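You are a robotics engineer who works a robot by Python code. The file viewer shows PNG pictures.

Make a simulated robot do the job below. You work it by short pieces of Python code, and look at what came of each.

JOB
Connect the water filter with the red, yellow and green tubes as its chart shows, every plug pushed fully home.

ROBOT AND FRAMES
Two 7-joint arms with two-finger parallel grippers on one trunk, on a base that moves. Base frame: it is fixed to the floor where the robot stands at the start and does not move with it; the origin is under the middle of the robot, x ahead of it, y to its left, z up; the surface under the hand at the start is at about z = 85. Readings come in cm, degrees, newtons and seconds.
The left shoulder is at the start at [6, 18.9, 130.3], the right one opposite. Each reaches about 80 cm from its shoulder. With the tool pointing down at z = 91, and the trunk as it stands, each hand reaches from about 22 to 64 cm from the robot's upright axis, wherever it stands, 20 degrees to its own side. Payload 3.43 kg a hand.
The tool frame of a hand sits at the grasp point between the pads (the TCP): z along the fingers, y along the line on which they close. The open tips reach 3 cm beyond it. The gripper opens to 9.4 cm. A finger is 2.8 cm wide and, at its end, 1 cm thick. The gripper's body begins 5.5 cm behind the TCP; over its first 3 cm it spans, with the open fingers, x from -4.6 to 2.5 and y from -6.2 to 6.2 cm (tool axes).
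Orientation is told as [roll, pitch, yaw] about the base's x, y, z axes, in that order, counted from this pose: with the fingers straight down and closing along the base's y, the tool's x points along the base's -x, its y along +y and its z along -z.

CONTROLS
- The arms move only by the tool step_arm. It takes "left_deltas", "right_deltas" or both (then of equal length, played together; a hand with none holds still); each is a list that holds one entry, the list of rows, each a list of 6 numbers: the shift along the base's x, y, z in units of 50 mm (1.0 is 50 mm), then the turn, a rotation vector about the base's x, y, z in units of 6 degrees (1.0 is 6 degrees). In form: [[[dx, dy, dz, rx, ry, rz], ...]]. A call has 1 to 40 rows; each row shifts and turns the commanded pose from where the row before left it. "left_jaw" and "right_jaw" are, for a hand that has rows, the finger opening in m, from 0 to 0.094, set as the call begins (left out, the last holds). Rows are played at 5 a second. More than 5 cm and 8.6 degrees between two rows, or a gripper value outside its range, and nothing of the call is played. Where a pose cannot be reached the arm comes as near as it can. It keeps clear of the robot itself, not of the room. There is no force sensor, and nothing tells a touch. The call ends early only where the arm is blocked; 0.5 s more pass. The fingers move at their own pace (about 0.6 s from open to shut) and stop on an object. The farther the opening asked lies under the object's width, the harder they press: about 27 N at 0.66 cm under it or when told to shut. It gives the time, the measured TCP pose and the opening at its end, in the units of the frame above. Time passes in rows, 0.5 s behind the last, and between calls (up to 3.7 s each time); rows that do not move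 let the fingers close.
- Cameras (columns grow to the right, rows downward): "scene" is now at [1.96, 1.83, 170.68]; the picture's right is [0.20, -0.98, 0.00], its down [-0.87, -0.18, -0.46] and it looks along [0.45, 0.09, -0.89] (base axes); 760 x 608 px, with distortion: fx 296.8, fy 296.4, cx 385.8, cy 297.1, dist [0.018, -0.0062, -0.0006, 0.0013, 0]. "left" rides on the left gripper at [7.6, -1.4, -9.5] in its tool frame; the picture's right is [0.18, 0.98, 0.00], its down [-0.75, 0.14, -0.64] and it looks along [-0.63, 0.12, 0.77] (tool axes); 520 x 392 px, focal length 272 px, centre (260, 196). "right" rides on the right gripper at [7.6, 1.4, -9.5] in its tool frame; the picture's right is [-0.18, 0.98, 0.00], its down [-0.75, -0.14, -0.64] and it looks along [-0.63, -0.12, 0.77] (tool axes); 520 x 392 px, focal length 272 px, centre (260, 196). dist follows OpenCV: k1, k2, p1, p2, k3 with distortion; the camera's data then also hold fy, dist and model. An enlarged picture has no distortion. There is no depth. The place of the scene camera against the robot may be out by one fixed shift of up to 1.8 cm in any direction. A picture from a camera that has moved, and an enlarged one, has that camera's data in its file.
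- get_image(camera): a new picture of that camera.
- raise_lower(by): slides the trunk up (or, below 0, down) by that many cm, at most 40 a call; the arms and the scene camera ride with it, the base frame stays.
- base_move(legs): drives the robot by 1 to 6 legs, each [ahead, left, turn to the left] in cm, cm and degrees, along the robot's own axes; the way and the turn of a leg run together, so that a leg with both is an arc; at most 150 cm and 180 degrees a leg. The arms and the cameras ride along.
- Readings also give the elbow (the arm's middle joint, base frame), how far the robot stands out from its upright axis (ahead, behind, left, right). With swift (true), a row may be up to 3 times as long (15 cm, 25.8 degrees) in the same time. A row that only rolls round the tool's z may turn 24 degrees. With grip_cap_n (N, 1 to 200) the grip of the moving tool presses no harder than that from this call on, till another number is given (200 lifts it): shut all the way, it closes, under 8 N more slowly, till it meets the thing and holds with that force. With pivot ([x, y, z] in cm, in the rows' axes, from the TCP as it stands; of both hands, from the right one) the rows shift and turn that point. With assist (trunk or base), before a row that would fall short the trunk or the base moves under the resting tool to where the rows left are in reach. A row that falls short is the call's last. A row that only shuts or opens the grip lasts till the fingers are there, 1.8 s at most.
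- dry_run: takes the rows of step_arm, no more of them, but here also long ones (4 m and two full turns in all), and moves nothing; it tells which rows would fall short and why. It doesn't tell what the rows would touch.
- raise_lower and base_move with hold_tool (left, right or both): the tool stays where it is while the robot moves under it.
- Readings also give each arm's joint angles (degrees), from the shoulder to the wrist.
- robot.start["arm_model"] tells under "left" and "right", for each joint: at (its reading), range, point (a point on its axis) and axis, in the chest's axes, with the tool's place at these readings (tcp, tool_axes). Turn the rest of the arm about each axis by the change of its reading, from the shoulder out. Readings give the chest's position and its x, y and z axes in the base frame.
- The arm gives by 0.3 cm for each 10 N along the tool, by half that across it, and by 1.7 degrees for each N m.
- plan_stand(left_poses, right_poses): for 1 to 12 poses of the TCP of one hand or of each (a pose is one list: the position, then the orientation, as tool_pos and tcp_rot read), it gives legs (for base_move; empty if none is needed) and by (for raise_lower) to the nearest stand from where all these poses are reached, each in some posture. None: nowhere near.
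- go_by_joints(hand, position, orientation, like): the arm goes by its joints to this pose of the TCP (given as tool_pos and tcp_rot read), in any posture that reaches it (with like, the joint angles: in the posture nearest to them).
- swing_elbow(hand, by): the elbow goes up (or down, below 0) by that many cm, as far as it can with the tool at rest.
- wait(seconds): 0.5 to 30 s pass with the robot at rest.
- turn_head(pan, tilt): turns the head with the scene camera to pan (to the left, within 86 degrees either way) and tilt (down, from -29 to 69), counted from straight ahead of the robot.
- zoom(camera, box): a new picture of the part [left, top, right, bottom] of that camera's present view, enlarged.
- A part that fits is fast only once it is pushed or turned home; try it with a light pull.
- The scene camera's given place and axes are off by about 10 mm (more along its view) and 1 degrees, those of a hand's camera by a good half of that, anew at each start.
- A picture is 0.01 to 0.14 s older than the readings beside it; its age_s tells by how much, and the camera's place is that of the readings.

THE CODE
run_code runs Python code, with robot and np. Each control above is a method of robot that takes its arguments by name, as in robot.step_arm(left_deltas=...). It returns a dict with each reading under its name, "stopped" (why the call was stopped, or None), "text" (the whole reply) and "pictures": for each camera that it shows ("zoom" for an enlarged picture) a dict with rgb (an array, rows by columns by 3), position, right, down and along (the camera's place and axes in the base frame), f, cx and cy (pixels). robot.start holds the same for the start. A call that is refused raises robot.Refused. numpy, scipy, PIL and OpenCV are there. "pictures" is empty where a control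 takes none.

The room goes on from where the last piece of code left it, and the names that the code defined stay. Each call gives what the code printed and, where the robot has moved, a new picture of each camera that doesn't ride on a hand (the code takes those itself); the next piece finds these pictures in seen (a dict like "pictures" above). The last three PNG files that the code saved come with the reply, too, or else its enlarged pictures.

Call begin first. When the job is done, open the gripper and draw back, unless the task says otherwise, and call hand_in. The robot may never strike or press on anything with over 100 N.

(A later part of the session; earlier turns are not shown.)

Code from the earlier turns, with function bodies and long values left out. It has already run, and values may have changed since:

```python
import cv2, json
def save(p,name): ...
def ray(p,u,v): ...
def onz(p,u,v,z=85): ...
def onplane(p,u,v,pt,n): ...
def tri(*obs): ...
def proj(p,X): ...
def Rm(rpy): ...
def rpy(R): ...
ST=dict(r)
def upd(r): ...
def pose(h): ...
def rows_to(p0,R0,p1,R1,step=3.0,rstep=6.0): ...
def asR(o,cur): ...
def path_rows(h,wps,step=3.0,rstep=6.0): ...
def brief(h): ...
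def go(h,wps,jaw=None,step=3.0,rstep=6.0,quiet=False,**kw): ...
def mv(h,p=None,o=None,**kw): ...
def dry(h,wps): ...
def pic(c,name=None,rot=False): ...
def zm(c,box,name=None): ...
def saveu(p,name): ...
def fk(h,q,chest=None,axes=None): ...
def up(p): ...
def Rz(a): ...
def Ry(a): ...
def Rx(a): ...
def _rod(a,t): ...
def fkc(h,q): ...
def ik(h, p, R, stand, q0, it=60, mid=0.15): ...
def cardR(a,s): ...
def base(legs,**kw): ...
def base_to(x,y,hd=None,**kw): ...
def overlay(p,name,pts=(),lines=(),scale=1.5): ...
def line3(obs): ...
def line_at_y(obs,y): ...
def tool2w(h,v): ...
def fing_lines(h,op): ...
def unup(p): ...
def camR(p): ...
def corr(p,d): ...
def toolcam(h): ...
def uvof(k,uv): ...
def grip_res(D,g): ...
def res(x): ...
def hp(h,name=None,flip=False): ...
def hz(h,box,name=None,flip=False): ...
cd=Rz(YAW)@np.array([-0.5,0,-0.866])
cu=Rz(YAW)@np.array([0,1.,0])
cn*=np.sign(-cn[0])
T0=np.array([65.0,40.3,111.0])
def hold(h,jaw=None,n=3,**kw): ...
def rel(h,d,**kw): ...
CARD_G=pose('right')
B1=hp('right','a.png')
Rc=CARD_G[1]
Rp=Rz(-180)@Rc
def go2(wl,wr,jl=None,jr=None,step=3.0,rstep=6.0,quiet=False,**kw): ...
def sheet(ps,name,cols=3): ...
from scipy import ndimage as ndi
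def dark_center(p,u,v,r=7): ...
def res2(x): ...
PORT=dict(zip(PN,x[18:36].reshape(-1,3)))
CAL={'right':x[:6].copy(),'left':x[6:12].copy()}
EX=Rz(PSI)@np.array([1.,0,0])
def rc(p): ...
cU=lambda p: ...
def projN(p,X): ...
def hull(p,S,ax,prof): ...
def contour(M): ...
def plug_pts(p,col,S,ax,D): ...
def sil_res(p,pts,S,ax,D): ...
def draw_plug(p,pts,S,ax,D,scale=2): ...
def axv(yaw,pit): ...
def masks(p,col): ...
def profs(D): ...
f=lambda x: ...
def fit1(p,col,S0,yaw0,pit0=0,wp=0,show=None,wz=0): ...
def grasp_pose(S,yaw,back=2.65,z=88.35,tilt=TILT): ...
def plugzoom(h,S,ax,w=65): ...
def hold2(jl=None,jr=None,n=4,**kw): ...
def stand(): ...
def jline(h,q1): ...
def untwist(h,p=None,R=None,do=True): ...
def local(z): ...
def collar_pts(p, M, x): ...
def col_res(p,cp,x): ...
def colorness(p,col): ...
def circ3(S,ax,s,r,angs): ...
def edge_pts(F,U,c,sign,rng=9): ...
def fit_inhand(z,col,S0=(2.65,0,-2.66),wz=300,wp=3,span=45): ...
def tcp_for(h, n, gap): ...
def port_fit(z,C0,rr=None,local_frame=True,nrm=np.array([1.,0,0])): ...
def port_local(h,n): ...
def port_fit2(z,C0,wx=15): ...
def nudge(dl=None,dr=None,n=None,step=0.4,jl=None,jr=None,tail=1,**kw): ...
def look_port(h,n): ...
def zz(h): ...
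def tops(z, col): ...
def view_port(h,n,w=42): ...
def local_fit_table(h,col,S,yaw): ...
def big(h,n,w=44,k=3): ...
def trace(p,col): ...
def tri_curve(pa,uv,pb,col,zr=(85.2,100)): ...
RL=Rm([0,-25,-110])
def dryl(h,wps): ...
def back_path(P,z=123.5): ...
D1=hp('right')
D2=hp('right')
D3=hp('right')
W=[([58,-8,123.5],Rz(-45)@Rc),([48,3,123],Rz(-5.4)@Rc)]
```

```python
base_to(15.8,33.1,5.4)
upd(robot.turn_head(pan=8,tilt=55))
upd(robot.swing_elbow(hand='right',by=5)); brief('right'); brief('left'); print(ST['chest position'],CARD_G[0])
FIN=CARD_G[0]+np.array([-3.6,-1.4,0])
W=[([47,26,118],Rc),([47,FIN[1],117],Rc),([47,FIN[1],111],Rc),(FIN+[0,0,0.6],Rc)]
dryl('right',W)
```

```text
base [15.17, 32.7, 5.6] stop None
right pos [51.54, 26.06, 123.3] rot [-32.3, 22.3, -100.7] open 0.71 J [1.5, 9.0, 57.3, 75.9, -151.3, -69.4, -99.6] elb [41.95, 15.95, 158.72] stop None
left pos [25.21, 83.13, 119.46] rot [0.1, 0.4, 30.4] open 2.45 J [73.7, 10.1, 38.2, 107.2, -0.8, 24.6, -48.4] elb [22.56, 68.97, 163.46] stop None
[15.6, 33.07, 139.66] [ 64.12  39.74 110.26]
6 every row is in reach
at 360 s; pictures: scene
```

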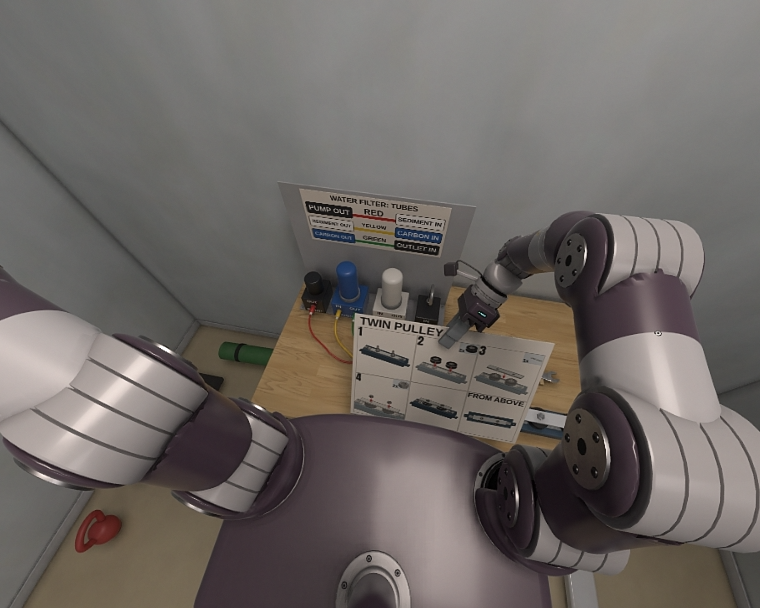

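```python
mv('right',[46,26,123],Rc,step=1.5)
upd(robot.raise_lower(by=-4))
go('left',[([42,76,112],[0,-5,-20]),([54,66,108],Rm([0,-15,-80])),([56.4,62,95],RL),([56.2,60.5,91.5],RL)],jaw=3,step=2.5)
Lb=hp('left',None,True); save(Lb,'a.png')
M,_=masks(Lb,'red'); M=ndi.binary_opening(M)
for v in(245,260,275,290,305):
    us=np.where(M[v,215:300])[0]+215
    if len(us): print(v,onz(Lb,us.mean()+.5,v+.5,85.45))
```

```text
right pos [46.05, 26.03, 122.92] rot [-32.9, 23.1, -101.6] open 0.71 J [1.5, -1.9, 62.4, 87.6, -149.0, -64.7, -102.8] elb [38.4, 15.55, 159.99] stop None
left pos [56.29, 60.42, 91.46] rot [-0.1, -25.1, -110.1] open 2.95 J [16.6, 66.3, 40.5, 49.8, 26.8, 43.9, -155.2] elb [46.25, 63.17, 133.75] stop None
245 [54.46 55.6  85.45]
260 [54.61 57.27 85.45]
275 [55.05 58.67 85.45]
290 [55.76 59.85 85.45]
305 [56.53 60.85 85.45]
at 368 s; pictures: scene, a.png
```

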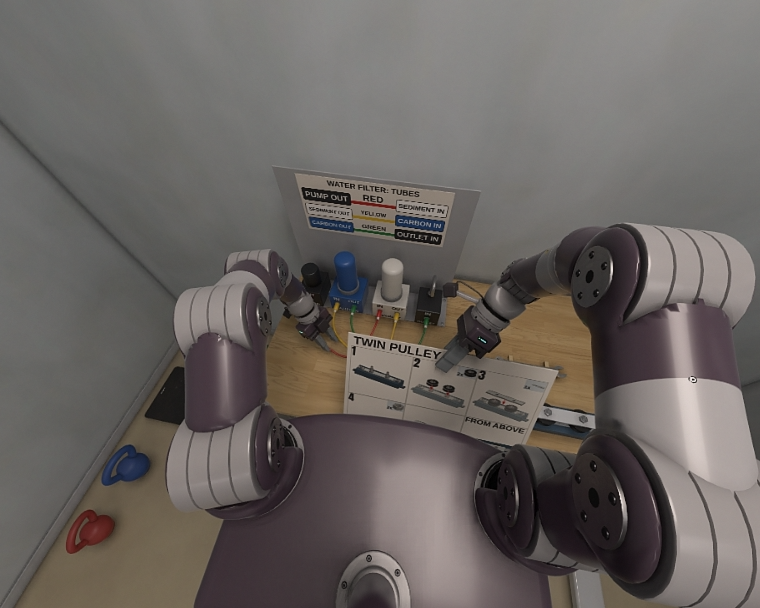

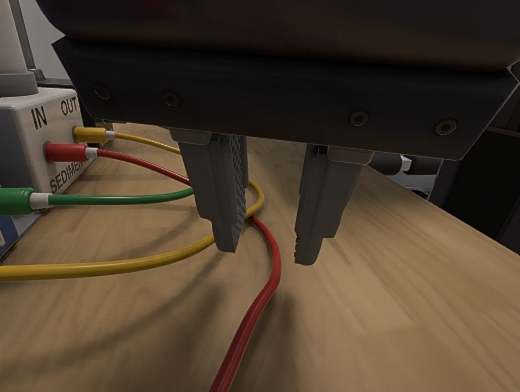

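```python
PL0=np.array([55.05,58.6,88.35])
mv('left',PL0+[0,0,2],RL,jaw=2.5,step=1); mv('left',PL0,RL,step=0.6)
hold('left',jaw=0.3,n=7)
L1=hp('left',None,True)
go('left',[(PL0+[-0.1,0,4],RL),(PL0+[1.0,0.2,8],RL),(PL0+[3.3,0.6,11.6],RL),(PL0+[5.9,1.1,13.8],RL)],step=0.8)
L3=hp('left',None,True); R3=hp('right'); brief('right')
sheet([L1,L3,R3],'a.png',3)
```

```text
left pos [54.98, 58.44, 90.57] rot [-0.2, -25.1, -110.0] open 2.66 J [14.8, 65.3, 43.5, 51.5, 29.5, 40.6, -156.6] elb [46.0, 62.35, 133.43] stop None
left pos [55.06, 58.75, 88.27] rot [0.1, -25.0, -109.6] open 2.51 J [15.2, 70.8, 41.5, 47.5, 29.4, 40.8, -156.5] elb [46.22, 62.29, 131.31] stop None
left pos [55.09, 58.73, 88.27] rot [0.2, -24.7, -109.6] open 0.59 J [15.1, 70.6, 41.7, 47.7, 29.6, 40.4, -156.6] elb [46.22, 62.28, 131.08] stop None
left pos [60.99, 59.69, 102.21] rot [0.3, -25.3, -110.6] open 0.59 J [13.9, 53.3, 37.1, 55.0, 24.1, 53.9, -147.8] elb [46.52, 61.75, 141.23] stop None
right pos [46.17, 25.89, 118.77] rot [-32.7, 23.1, -102.1] open 0.71 J [1.7, -2.5, 62.6, 88.1, -148.8, -64.3, -102.8] elb [38.12, 15.49, 156.1] stop None
at 380 s; pictures: scene, a.png
```

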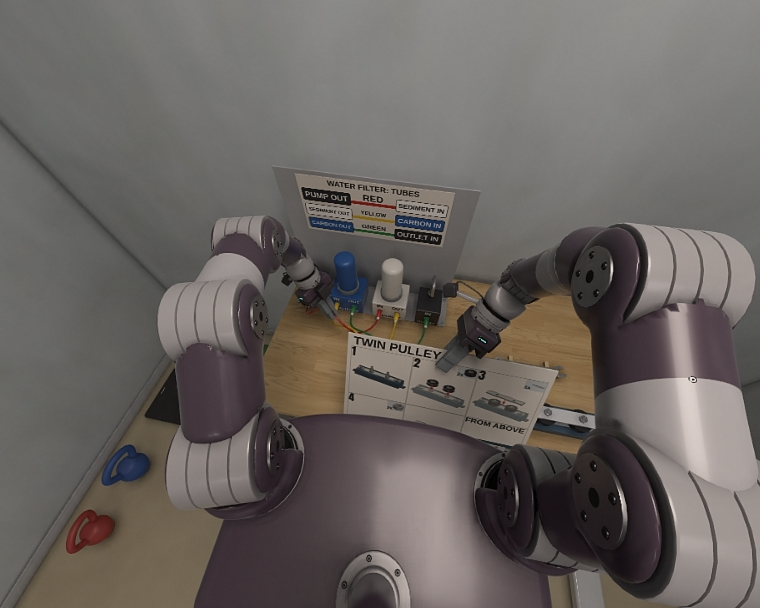

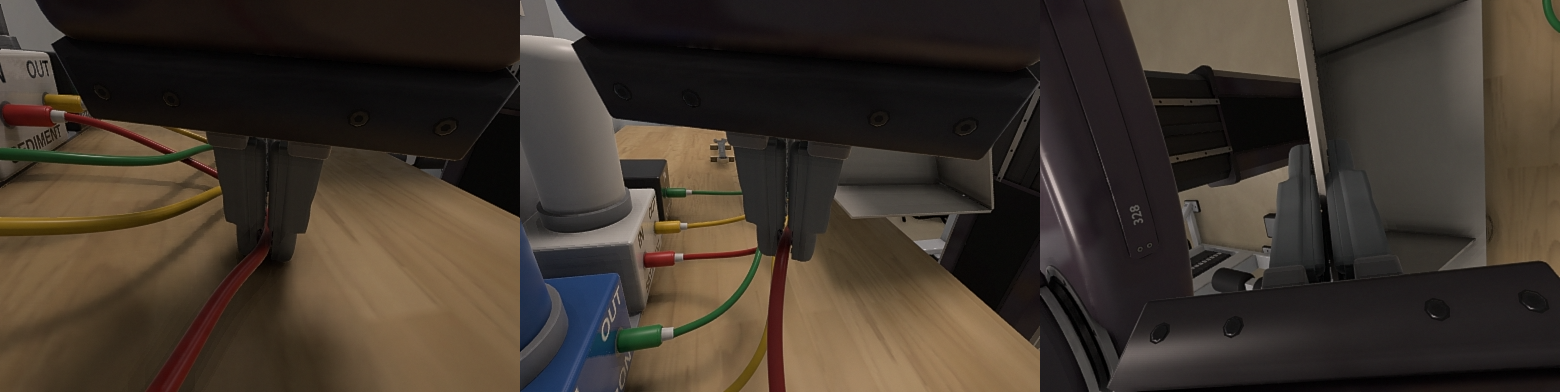

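```python
go('right',[([46,FIN[1],117],Rc),([46.5,FIN[1],111],Rc)],step=1.3)
E1=hp('right'); F1=hp('left',None,True)
go('right',[([53,FIN[1],110.9],Rc)],step=0.8)
E2=hp('right'); F2=hp('left',None,True)
sheet([E1,F1,E2,F2],'a.png',2)
```

```text
right pos [46.43, 38.32, 110.85] rot [-32.4, 22.8, -101.5] open 0.71 J [-19.0, 16.0, 63.7, 74.5, -133.4, -53.3, -98.4] elb [42.19, 23.04, 150.0] stop None
right pos [52.83, 38.38, 111.09] rot [-32.5, 23.4, -101.7] open 0.71 J [-15.2, 27.6, 55.3, 63.8, -138.7, -60.0, -94.0] elb [45.68, 23.16, 147.7] stop None
at 385 s; pictures: scene, a.png
```

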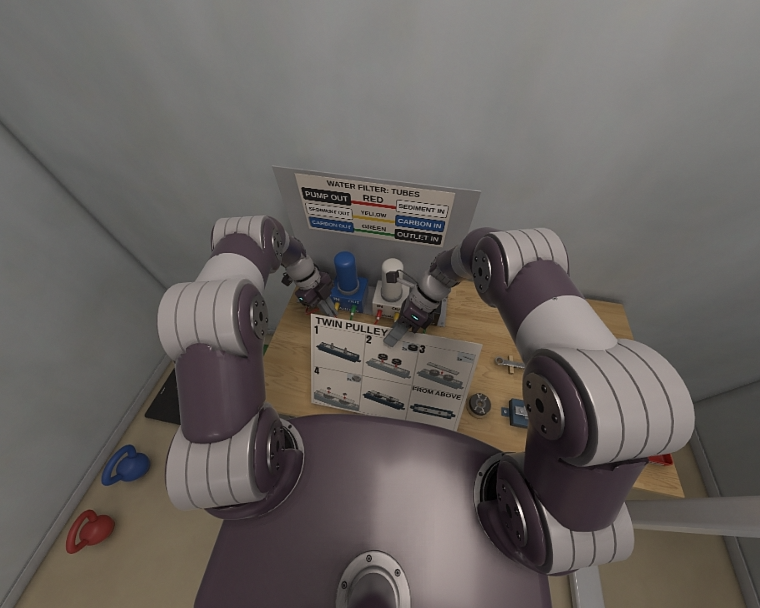

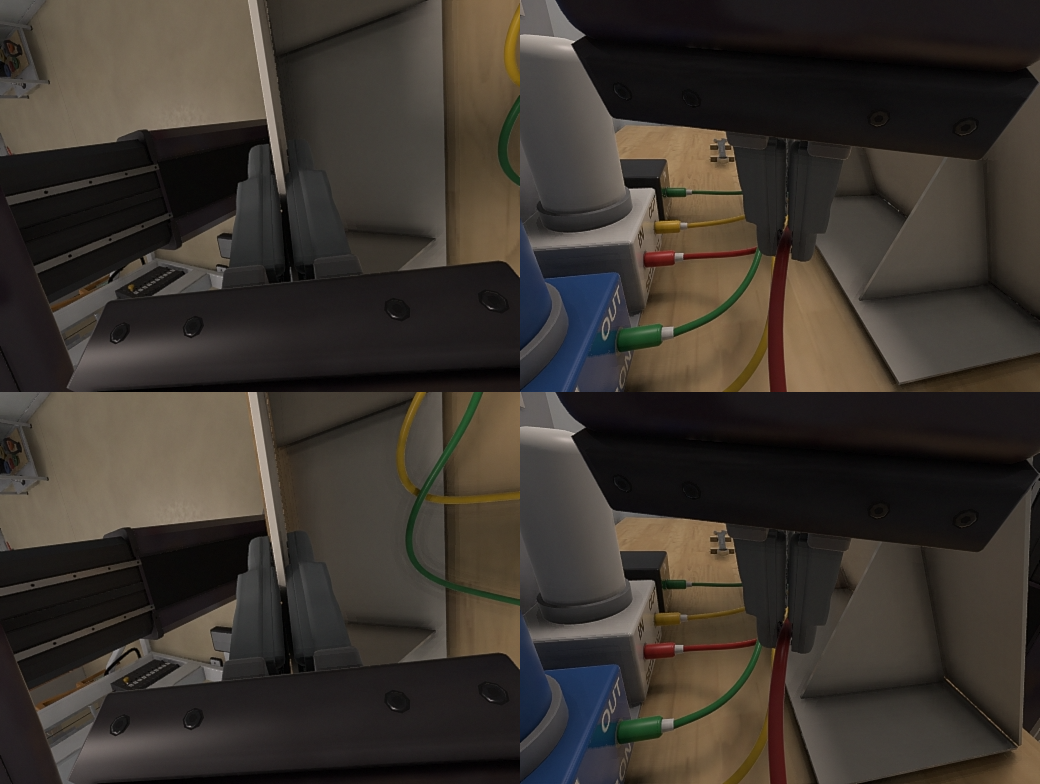

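```python
print('foot front-left',onz(F2,497,356,86.0),'rib end',onz(F2,284,304,86.3),onz(F1,342,299,86.1),'foot rear-left',onz(F1,377,383,86.1))
def boxpts(x,y,z,n=7): return np.array([[a,b,c] for a in np.linspace(*x,n) for b in np.linspace(*y,n) for c in np.linspace(*z,n)])
GB=np.vstack([boxpts((-1.4,1.4),(-2,2),(-4.5,3)),boxpts((-2.5,2.5),(-5.1,5.1),(-8.5,-5.5)),boxpts((-2.7,2.7),(-4.8,4.8),(-12,-8.5)),boxpts((-4.6,-2.4),(-2.8,2.8),(-11,-5.8)),boxpts((-4.2,4.2),(-4.2,4.2),(-24,-12))])
def card_clear(tcp):
    t,R=pose('left'); P=t+GB@R.T; T=T0+(np.array(tcp)-CARD_G[0]); d=P-T
    a,b,c=d@cu,d@cd,d@cn
    dist=np.sqrt(np.maximum(np.abs(a)-21.3,0)**2+np.maximum(np.maximum(-b,b-30),0)**2+np.maximum(np.abs(c)-0.4,0)**2); i=dist.argmin(); return round(dist[i],2),GB[i]
for x in(53,56,58,59.5,60.5): print(x,card_clear([x,FIN[1],110.8]))
```

```text
foot front-left [38.38 59.38 86.  ] rib end [56.04 51.48 86.3 ] [49.55 51.43 86.1 ] foot rear-left [50.78 59.89 86.1 ]
53 (np.float64(4.07), array([-2.5, -5.1, -7.5]))
56 (np.float64(1.68), array([-4.6 , -2.8 , -7.53]))
58 (np.float64(0.0), array([-4.6 , -2.8 , -7.53]))
59.5 (np.float64(0.0), array([-4.6 , -1.87, -7.53]))
60.5 (np.float64(0.0), array([-4.6 , -0.93, -7.53]))
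at 385 s; pictures: none, as the robot has not moved
```

```python
def card_clear2(tcp,t,R):
    P=t+GB@R.T; T=T0+(np.array(tcp)-CARD_G[0]); d=P-T; a,b,c=d@cu,d@cd,d@cn
    return np.sqrt(np.maximum(np.abs(a)-21.3,0)**2+np.maximum(np.maximum(-b,b-30),0)**2+np.maximum(np.abs(c)-0.4,0)**2).min()
t,R=pose('left'); q0=np.array(ST['left_joint angles'])
for dy in(2,3):
    for o in([0,-25,-110],[0,-28,-100]):
        t1=t+[0,dy,-0.3]; R1=Rm(o); print(dy,o,[round(card_clear2([x,FIN[1],110.6],t1,R1),1) for x in(57,58.5,60.5)],ik('left',t1,R1,stand(),q0)[0].round())
dry('left',[(t+[0,3,-0.3],Rm([0,-27,-102]))])
```

```text
2 [0, -25, -110] [np.float64(1.6), np.float64(0.9), np.float64(0.3)] [  16.   65.   13.   70.   24.   51. -150.]
2 [0, -28, -100] [np.float64(1.6), np.float64(0.8), np.float64(0.4)] [  18.   62.   20.   67.   30.   51. -147.]
3 [0, -25, -110] [np.float64(2.3), np.float64(1.8), np.float64(1.1)] [  17.   67.   11.   71.   23.   52. -151.]
3 [0, -28, -100] [np.float64(2.3), np.float64(1.7), np.float64(1.4)] [  19.   64.   17.   68.   29.   52. -148.]
every row is in reach
at 385 s; pictures: scene
```

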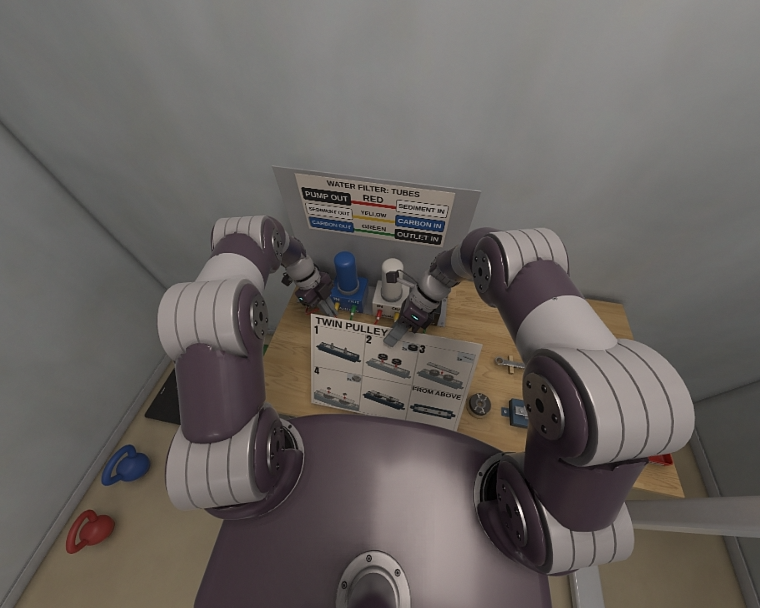

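```python
mv('left',t+[0,3,-0.3],Rm([0,-27,-102]),step=0.7,rstep=2)
go('right',[([57,FIN[1],110.8],Rc)],step=0.6)
E1=hp('right'); F1=hp('left',None,True)
go('right',[([59,FIN[1],110.7],Rc)],step=0.5)
E2=hp('right'); F2=hp('left',None,True)
sheet([E1,F1,E2,F2],'a.png',2)
Z=zm('scene',[285,260,445,380],'b.png')
```

```text
left pos [60.82, 62.77, 101.81] rot [0.1, -27.2, -101.7] open 0.59 J [18.8, 55.8, 34.1, 55.8, 27.0, 54.2, -146.0] elb [45.63, 64.44, 140.47] stop None
right pos [56.98, 38.19, 110.96] rot [-32.7, 23.3, -101.8] open 0.71 J [-13.0, 35.7, 50.2, 54.8, -142.0, -65.7, -90.6] elb [47.31, 22.99, 145.63] stop None
right pos [59.08, 38.54, 110.75] rot [-32.5, 22.7, -101.7] open 0.71 J [-12.7, 40.6, 46.4, 50.6, -143.5, -68.0, -88.4] elb [48.2, 22.9, 144.64] stop None
at 391 s; pictures: scene, a.png, b.png
```

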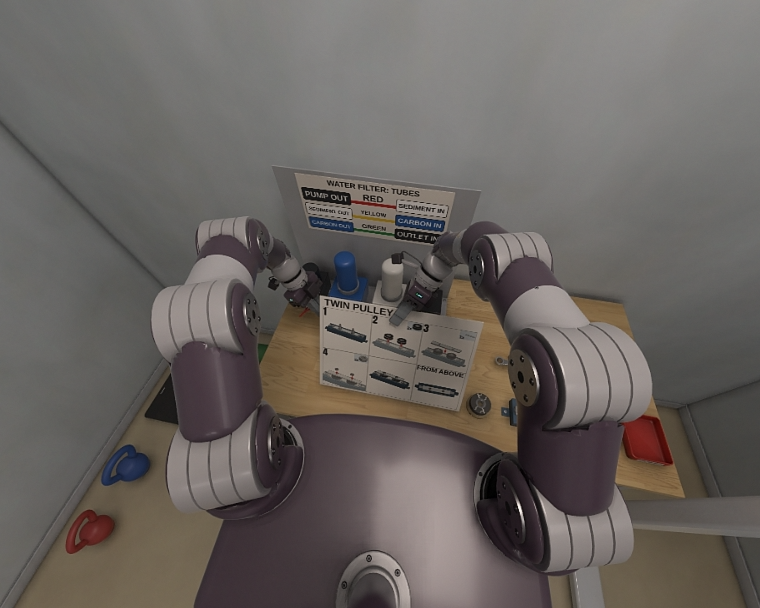

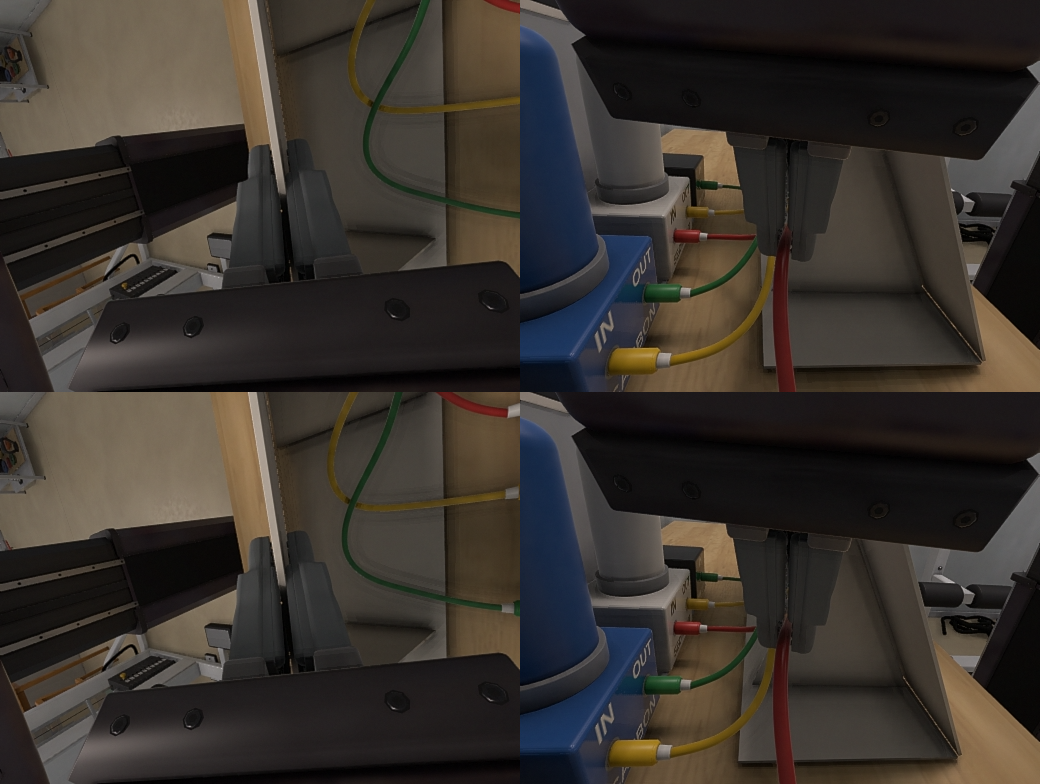

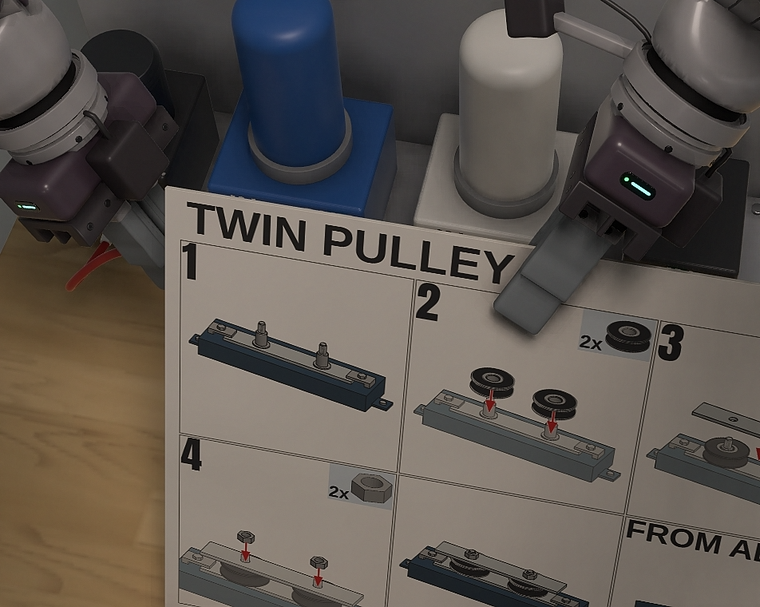

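```python
FIN=np.array([60.9,38.4,110.26])
go('right',[(FIN+[0,0,0.45],Rc),(FIN,Rc)],step=0.4)
E1=hp('right'); F1=hp('left',None,True)
t,R=pose('left')
go('left',[(t+[-0.8,0.3,-2.5],R)],step=0.6)
hold('left',jaw=1.0,n=3); hold('left',jaw=2.6,n=3)
F2=hp('left',None,True); E2=hp('right')
sheet([E1,F1,E2,F2],'a.png',2)
```

```text
right pos [60.8, 38.26, 110.22] rot [-32.9, 23.0, -102.2] open 0.71 J [-11.7, 45.9, 42.9, 46.5, -144.1, -70.6, -87.5] elb [49.4, 22.62, 143.47] stop None
left pos [60.02, 63.08, 99.46] rot [0.1, -27.2, -101.8] open 0.59 J [19.5, 59.0, 34.7, 54.2, 27.3, 52.4, -147.7] elb [46.09, 64.38, 139.13] stop None
left pos [60.03, 63.03, 99.44] rot [0.1, -27.2, -101.7] open 0.96 J [19.5, 59.1, 34.6, 54.2, 27.3, 52.5, -147.7] elb [45.76, 64.62, 138.88] stop None
left pos [59.97, 63.1, 99.34] rot [0.0, -27.3, -101.7] open 2.64 J [19.5, 59.1, 34.6, 54.1, 27.3, 52.6, -147.6] elb [46.18, 64.6, 139.14] stop None
at 396 s; pictures: scene, a.png
```

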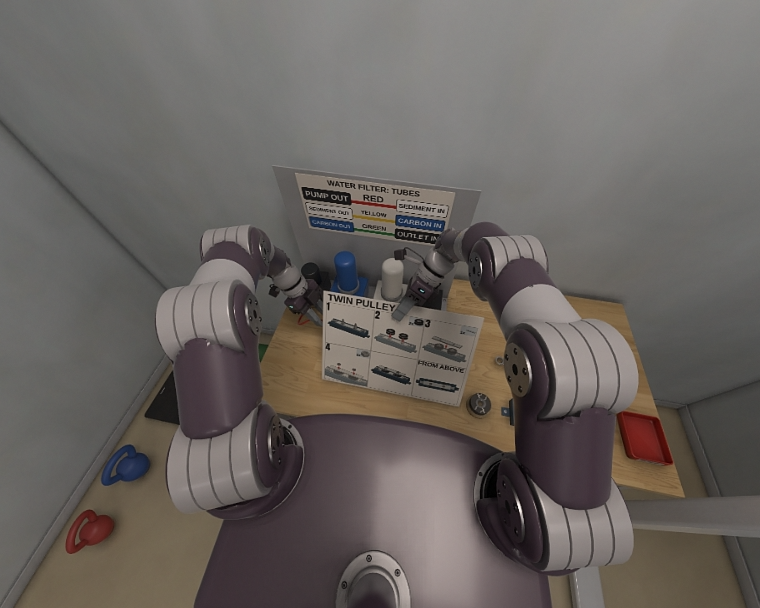

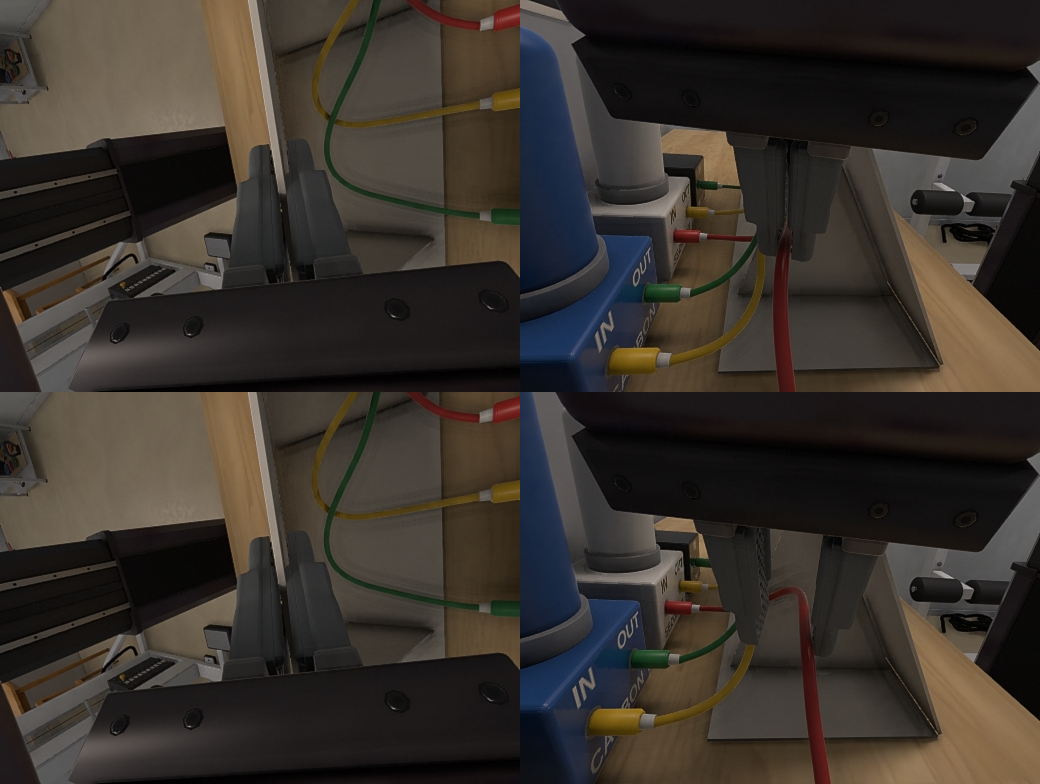

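```python
t,R=pose('left')
go('left',[(t+[-1,2,1],R),(t+[-1,5,5],R)],step=0.8)
mv('left',[59,72,102],Rm([0,-25,-95]),jaw=9,step=1.5)
F1=hp('left',None,True)
hold('right',jaw=1.3,n=4)
upd(robot.wait(seconds=1))
E1=hp('right')
hold('right',jaw=2.6,n=4)
upd(robot.wait(seconds=2))
E2=hp('right'); F2=hp('left',None,True)
sheet([E1,F1,E2,F2],'a.png',2)
```

```text
left pos [59.12, 67.91, 104.36] rot [0.1, -27.3, -101.7] open 2.63 J [25.2, 61.9, 20.9, 63.5, 24.1, 55.2, -150.3] elb [45.68, 67.65, 143.13] stop None
left pos [58.97, 72.14, 102.04] rot [0.0, -24.7, -95.1] open 8.95 J [29.6, 67.0, 19.5, 58.7, 23.2, 53.7, -147.4] elb [44.72, 70.13, 141.18] stop None
right pos [60.87, 38.21, 110.06] rot [-32.8, 23.1, -102.1] open 1.32 J [-11.6, 48.4, 47.0, 40.0, -144.1, -70.6, -87.7] elb [49.48, 22.9, 143.15] stop None
right pos [60.61, 38.29, 110.12] rot [-33.0, 22.8, -102.2] open 2.61 J [-11.7, 48.3, 47.0, 40.1, -144.1, -70.6, -87.6] elb [49.58, 23.08, 142.95] stop None
at 405 s; pictures: scene, a.png
```

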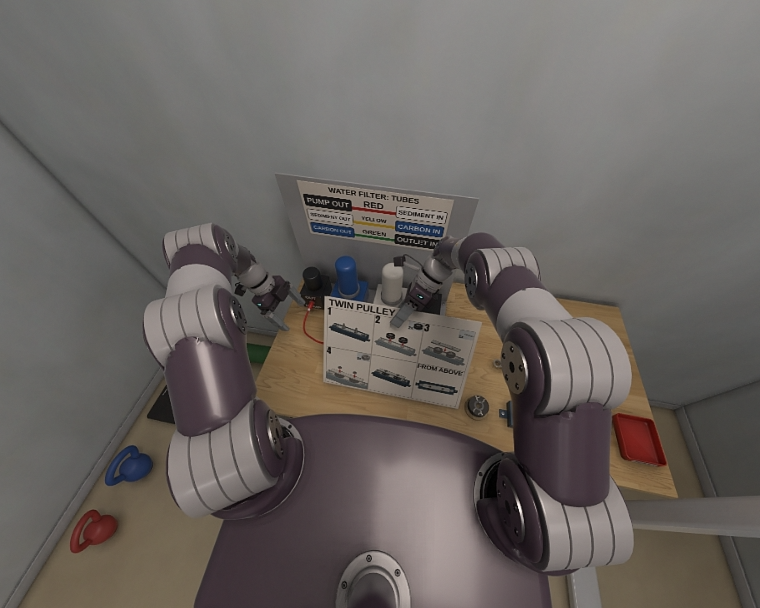

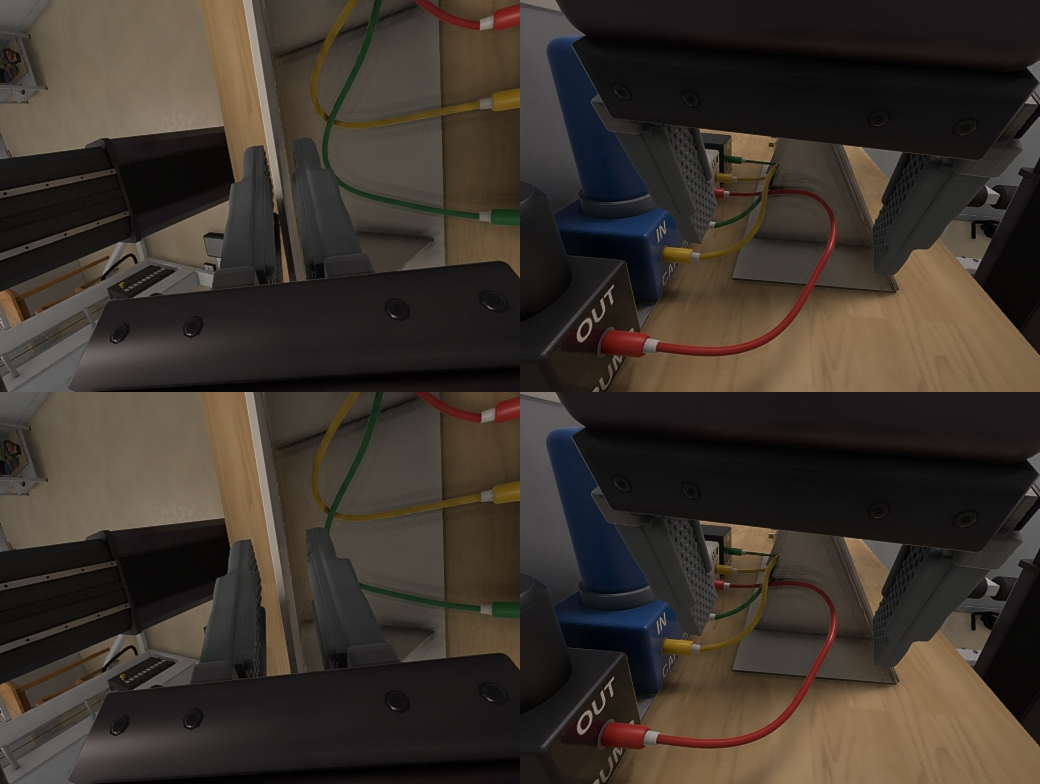

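```python
Za=hz('left',[200,200,400,350],None,True)
upd(robot.wait(seconds=20))
Zb=hz('left',[200,200,400,350],None,True); E3=hp('right')
def shift(a,b,box):
    l,t,r,bt=box; A=cv2.cvtColor(a['rgb'],cv2.COLOR_RGB2GRAY)[t:bt,l:r].astype(np.float32); B=cv2.cvtColor(b['rgb'],cv2.COLOR_RGB2GRAY)[t:bt,l:r].astype(np.float32)
    return np.round(cv2.phaseCorrelate(A,B,cv2.createHanningWindow(A.shape[::-1],cv2.CV_32F))[0],2)
print('creep px',shift(Za,Zb,(0,160,120,260)),shift(Za,Zb,(400,190,500,270)),shift(E2,E3,(230,0,300,130)))
A4c=corr(B1['raw'],CAL['right'])
print('rib end (right rib) first',onz(A4c,433,238,85.5),'now',onz(E3,433,239,85.5))
print('foot rear edge first',onz(A4c,441,100,85.4),'now',onz(E3,441,100,85.4))
sheet([Za,Zb,B1,E3],'a.png',2)
```

```text
creep px [-0.02  0.01] [-0.17  0.11] [0.06 0.38]
rib end (right rib) first [68.71 27.98 85.5 ] now [64.85 26.39 85.5 ]
foot rear edge first [69.16 43.38 85.4 ] now [65.34 41.79 85.4 ]
at 425 s; pictures: scene, a.png
```

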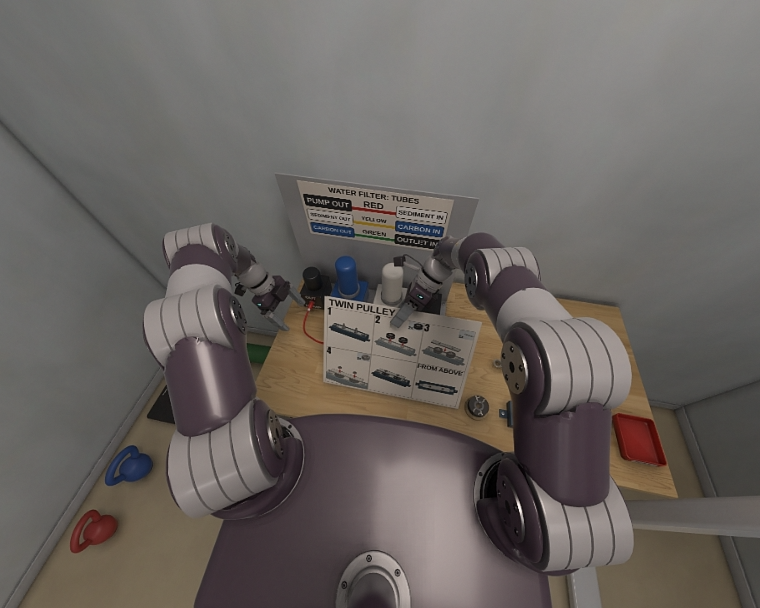

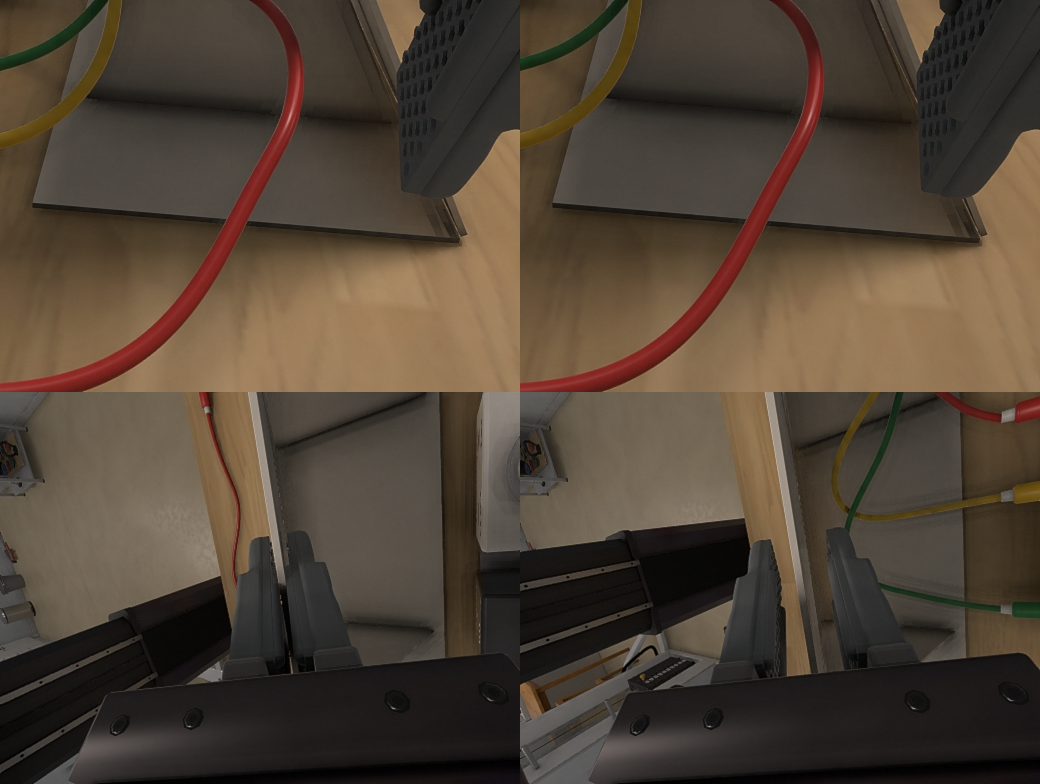

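```python
nudge(None,[-0.1,0,0.05],jr=1.4,tail=2)
hold('right',jaw=0,n=5)
nudge(None,[0,0,0.35],step=0.2); nudge(None,[0.75,1.05,0],step=0.3); nudge(None,[0,0,-0.35],step=0.15)
hold('right',jaw=1.3,n=4); hold('right',jaw=2.6,n=3)
E2=hp('right'); Za=hz('left',[200,200,400,350],None,True)
upd(robot.wait(seconds=15))
Zb=hz('left',[200,200,400,350],None,True); E3=hp('right'); F2=hp('left',None,True)
print('creep px',shift(Za,Zb,(0,160,120,260)),shift(Za,Zb,(400,190,500,270)),shift(E2,E3,(230,0,300,130)))
sheet([E3,F2],'a.png',2)
```

```text
right [60.61, 38.34, 110.07] [-32.5, 23.0, -102.0] 1.4 None
right pos [60.64, 38.29, 110.04] rot [-32.8, 22.9, -101.9] open 0.71 J [-11.7, 48.1, 47.1, 40.2, -144.2, -70.6, -87.8] elb [49.21, 23.04, 143.04] stop None
right [60.62, 38.21, 110.26] [-32.9, 22.6, -101.7] 0.71 None
right [61.28, 39.34, 110.55] [-33.0, 22.3, -101.7] 0.71 None
right [61.32, 39.2, 110.25] [-32.8, 22.8, -101.6] 0.71 None
right pos [61.25, 39.52, 110.23] rot [-32.8, 23.0, -101.6] open 1.39 J [-12.7, 50.8, 44.5, 38.2, -144.1, -71.6, -86.1] elb [49.84, 23.52, 142.47] stop None
right pos [61.34, 39.39, 110.22] rot [-32.7, 23.0, -101.8] open 2.59 J [-12.7, 50.9, 44.5, 38.2, -144.2, -71.5, -86.1] elb [49.46, 23.17, 142.35] stop None
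creep px [ 0.32 -0.33] [ 0.07 -0.2 ] [-0.14  0.75]
at 448 s; pictures: scene, a.png
```

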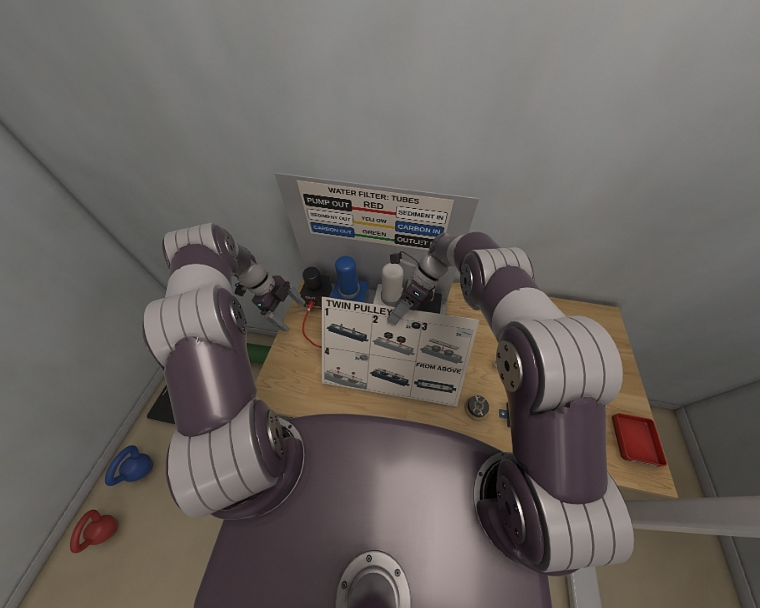

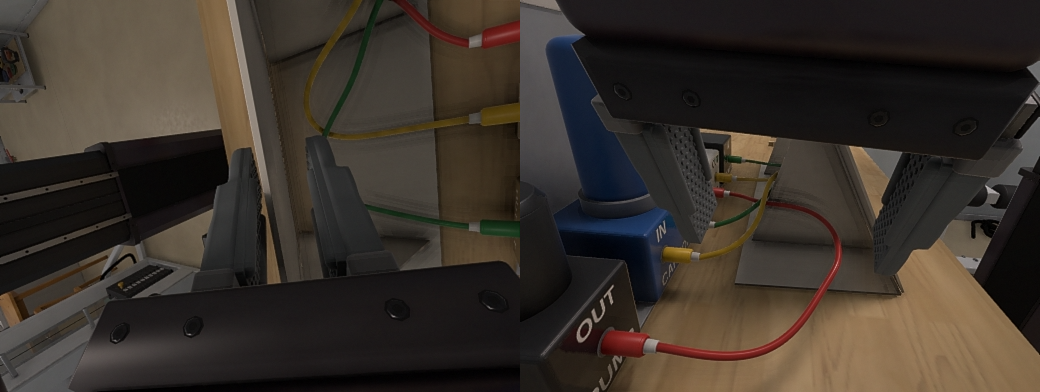

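```python
hold('right',jaw=4,n=3)
upd(robot.wait(seconds=3))
hold('right',jaw=6,n=3)
upd(robot.wait(seconds=10))
Zc=hz('left',[200,200,400,350],None,True); E4=hp('right')
print('shift px',shift(Zb,Zc,(0,160,120,260)),shift(Zb,Zc,(400,190,500,270)),shift(E3,E4,(230,0,300,110)))
sheet([Zb,Zc,E3,E4],'a.png',2)
```

```text
right pos [61.3, 39.38, 110.22] rot [-32.8, 22.9, -101.8] open 3.98 J [-12.7, 50.8, 44.6, 38.3, -144.2, -71.5, -86.1] elb [49.58, 23.45, 142.66] stop None
right pos [61.35, 39.38, 110.22] rot [-32.8, 22.9, -101.8] open 5.99 J [-12.7, 51.0, 44.4, 38.2, -144.3, -71.7, -85.9] elb [49.83, 23.43, 142.31] stop None
shift px [ 0.09 -0.1 ] [ 0.01 -0.03] [-0.11 -0.84]
at 463 s; pictures: scene, a.png
```

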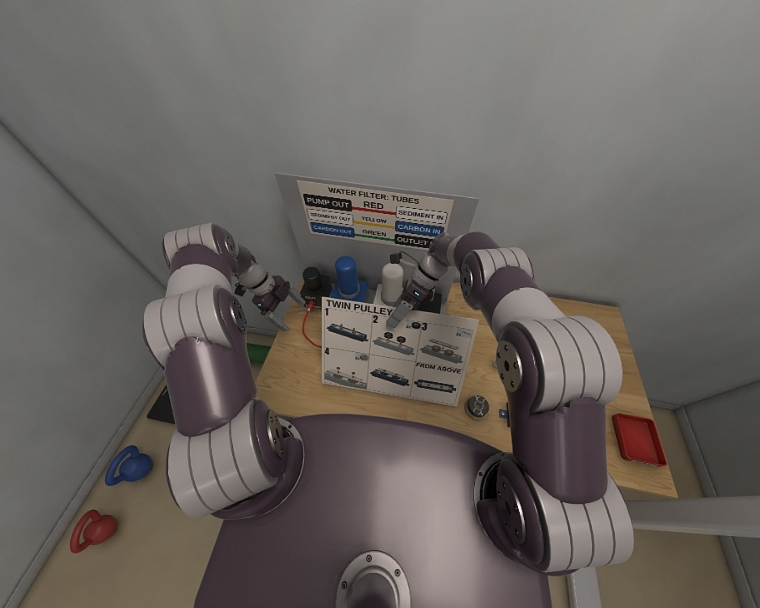

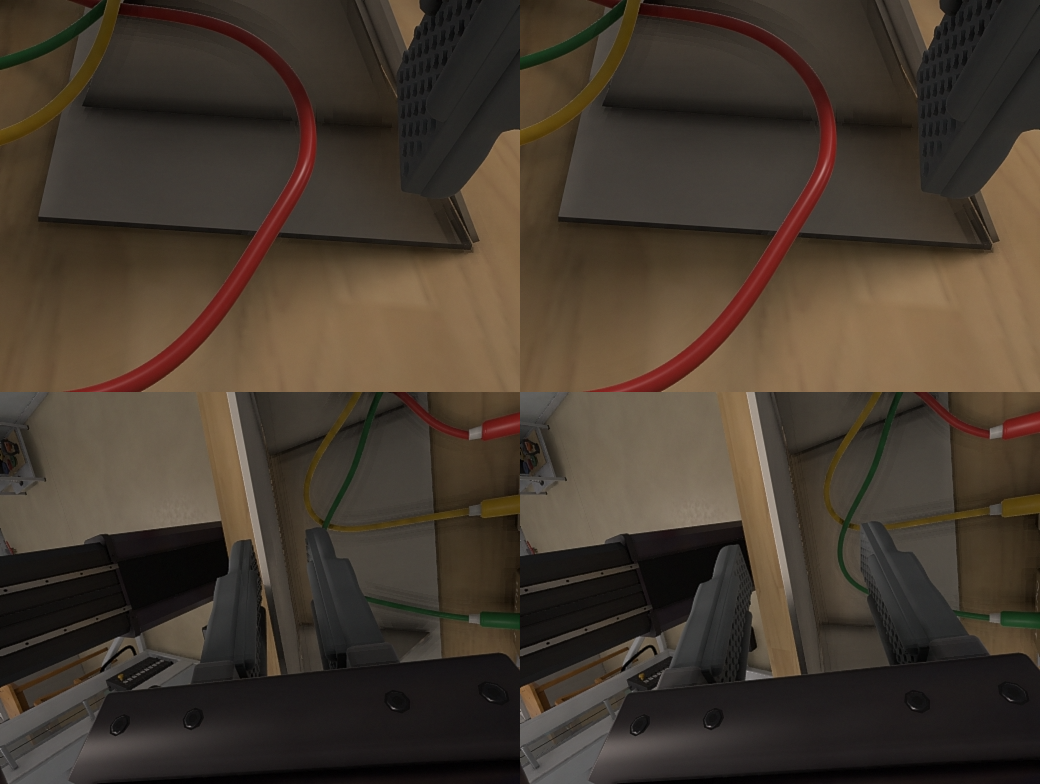

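```python
def foot(p,a,b,rib):
    A,B,Rr=onz(p,*a,85.4),onz(p,*b,85.4),onz(p,*rib,85.4); u=(A-B)/np.linalg.norm(A-B); n=np.array([u[1],-u[0],0])
    c=Rr+12*u; c=c+n*((A-c)@n)-9.5*n
    return c,np.degrees(np.arctan2(-u[0],u[1]))
f0=foot(A4c,(439,10),(445,255),(433,238)); f1=foot(E3,(429,10),(441,255),(429,240)); print(f0,f1,'shift',f1[0]-f0[0],np.linalg.norm(f1[0]-f0[0]))
t,R=pose('right')
go('right',[(t-5*cd,R),(t-5*cd+[-2,0,7],R)],step=1.2)
G1=hp('right','a.png'); Gz=hz('right',[300,0,520,166],'b.png')
```

```text
(array([59.83, 39.56, 85.4 ]), np.float64(2.452427955408889)) (array([56.35, 38.66, 85.4 ]), np.float64(3.4543750328190286)) shift [-3.48 -0.9   0.  ] 3.593359957749865
right pos [61.87, 39.39, 121.57] rot [-32.8, 22.9, -101.8] open 5.99 J [-12.6, 36.0, 43.0, 43.6, -145.9, -80.6, -79.5] elb [47.7, 22.75, 149.2] stop None
at 466 s; pictures: scene, a.png, b.png
```

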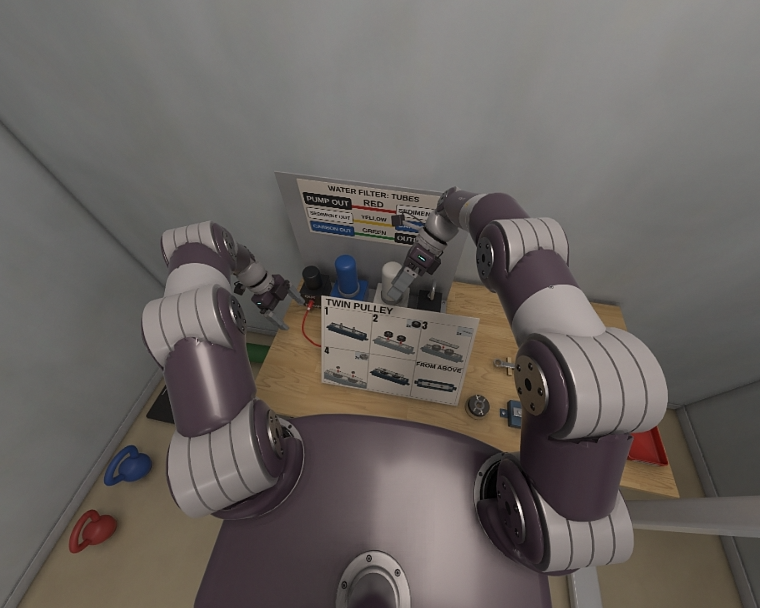

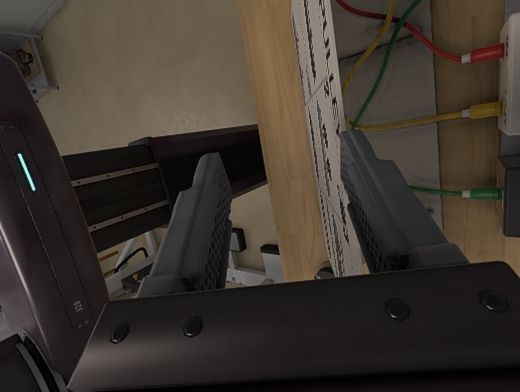

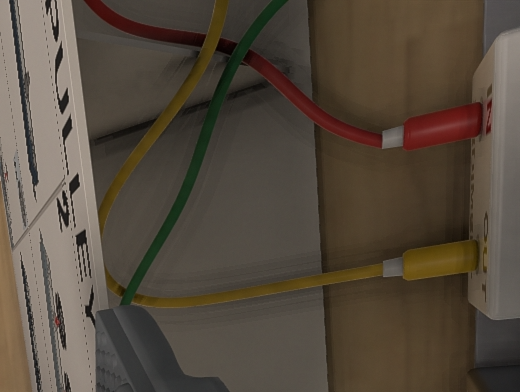

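```python
t,R=pose('right')
mv('right',t+[-1.5,-3,0],R,jaw=9.4)
mv('left',[62,74,102],Rm([0,-25,-90]),step=1.5)
def big2(h,n,w=44):
    p=hp(h,None,True); c=proj(p,PORT[n]-1.5*EX); c=np.clip(c,[w,w*.754],[520-w,392-w*.754]); z=hz(h,[c[0]-w,c[1]-w*.754,c[0]+w,c[1]+w*.754],None,True)
    d=(PORT[n]-z['position'])@z['along']; s=z['f']/d; u=proj(z,PORT[n]-1.5*EX); hw=3.2*s
    M=np.array([[260/hw,0,260-u[0]*260/hw],[0,260/hw,196-u[1]*260/hw]]); im=cv2.warpAffine(z['rgb'],M,(520,392),flags=cv2.INTER_CUBIC)
    return dict(rgb=(255*(im/255.)**0.6).astype(np.uint8))
sheet([big2('left','pump',70),big2('left','cin'),big2('left','cout'),big2('right','sin'),big2('right','sout'),big2('right','outlet')],'a.png',3)
sheet([hp('left',None,True),hp('right',None,True)],'b.png',2)
```

```text
right pos [60.51, 36.27, 121.54] rot [-32.9, 23.1, -102.0] open 9.39 J [-9.6, 28.9, 48.0, 48.4, -146.6, -79.8, -83.3] elb [46.31, 20.96, 150.24] stop None
left pos [60.57, 73.26, 101.94] rot [-0.3, -24.9, -92.2] open 8.95 J [29.8, 75.7, 2.5, 65.2, 23.7, 55.0, -144.7] elb [45.45, 70.43, 140.1] stop None
at 468 s; pictures: scene, a.png, b.png
```

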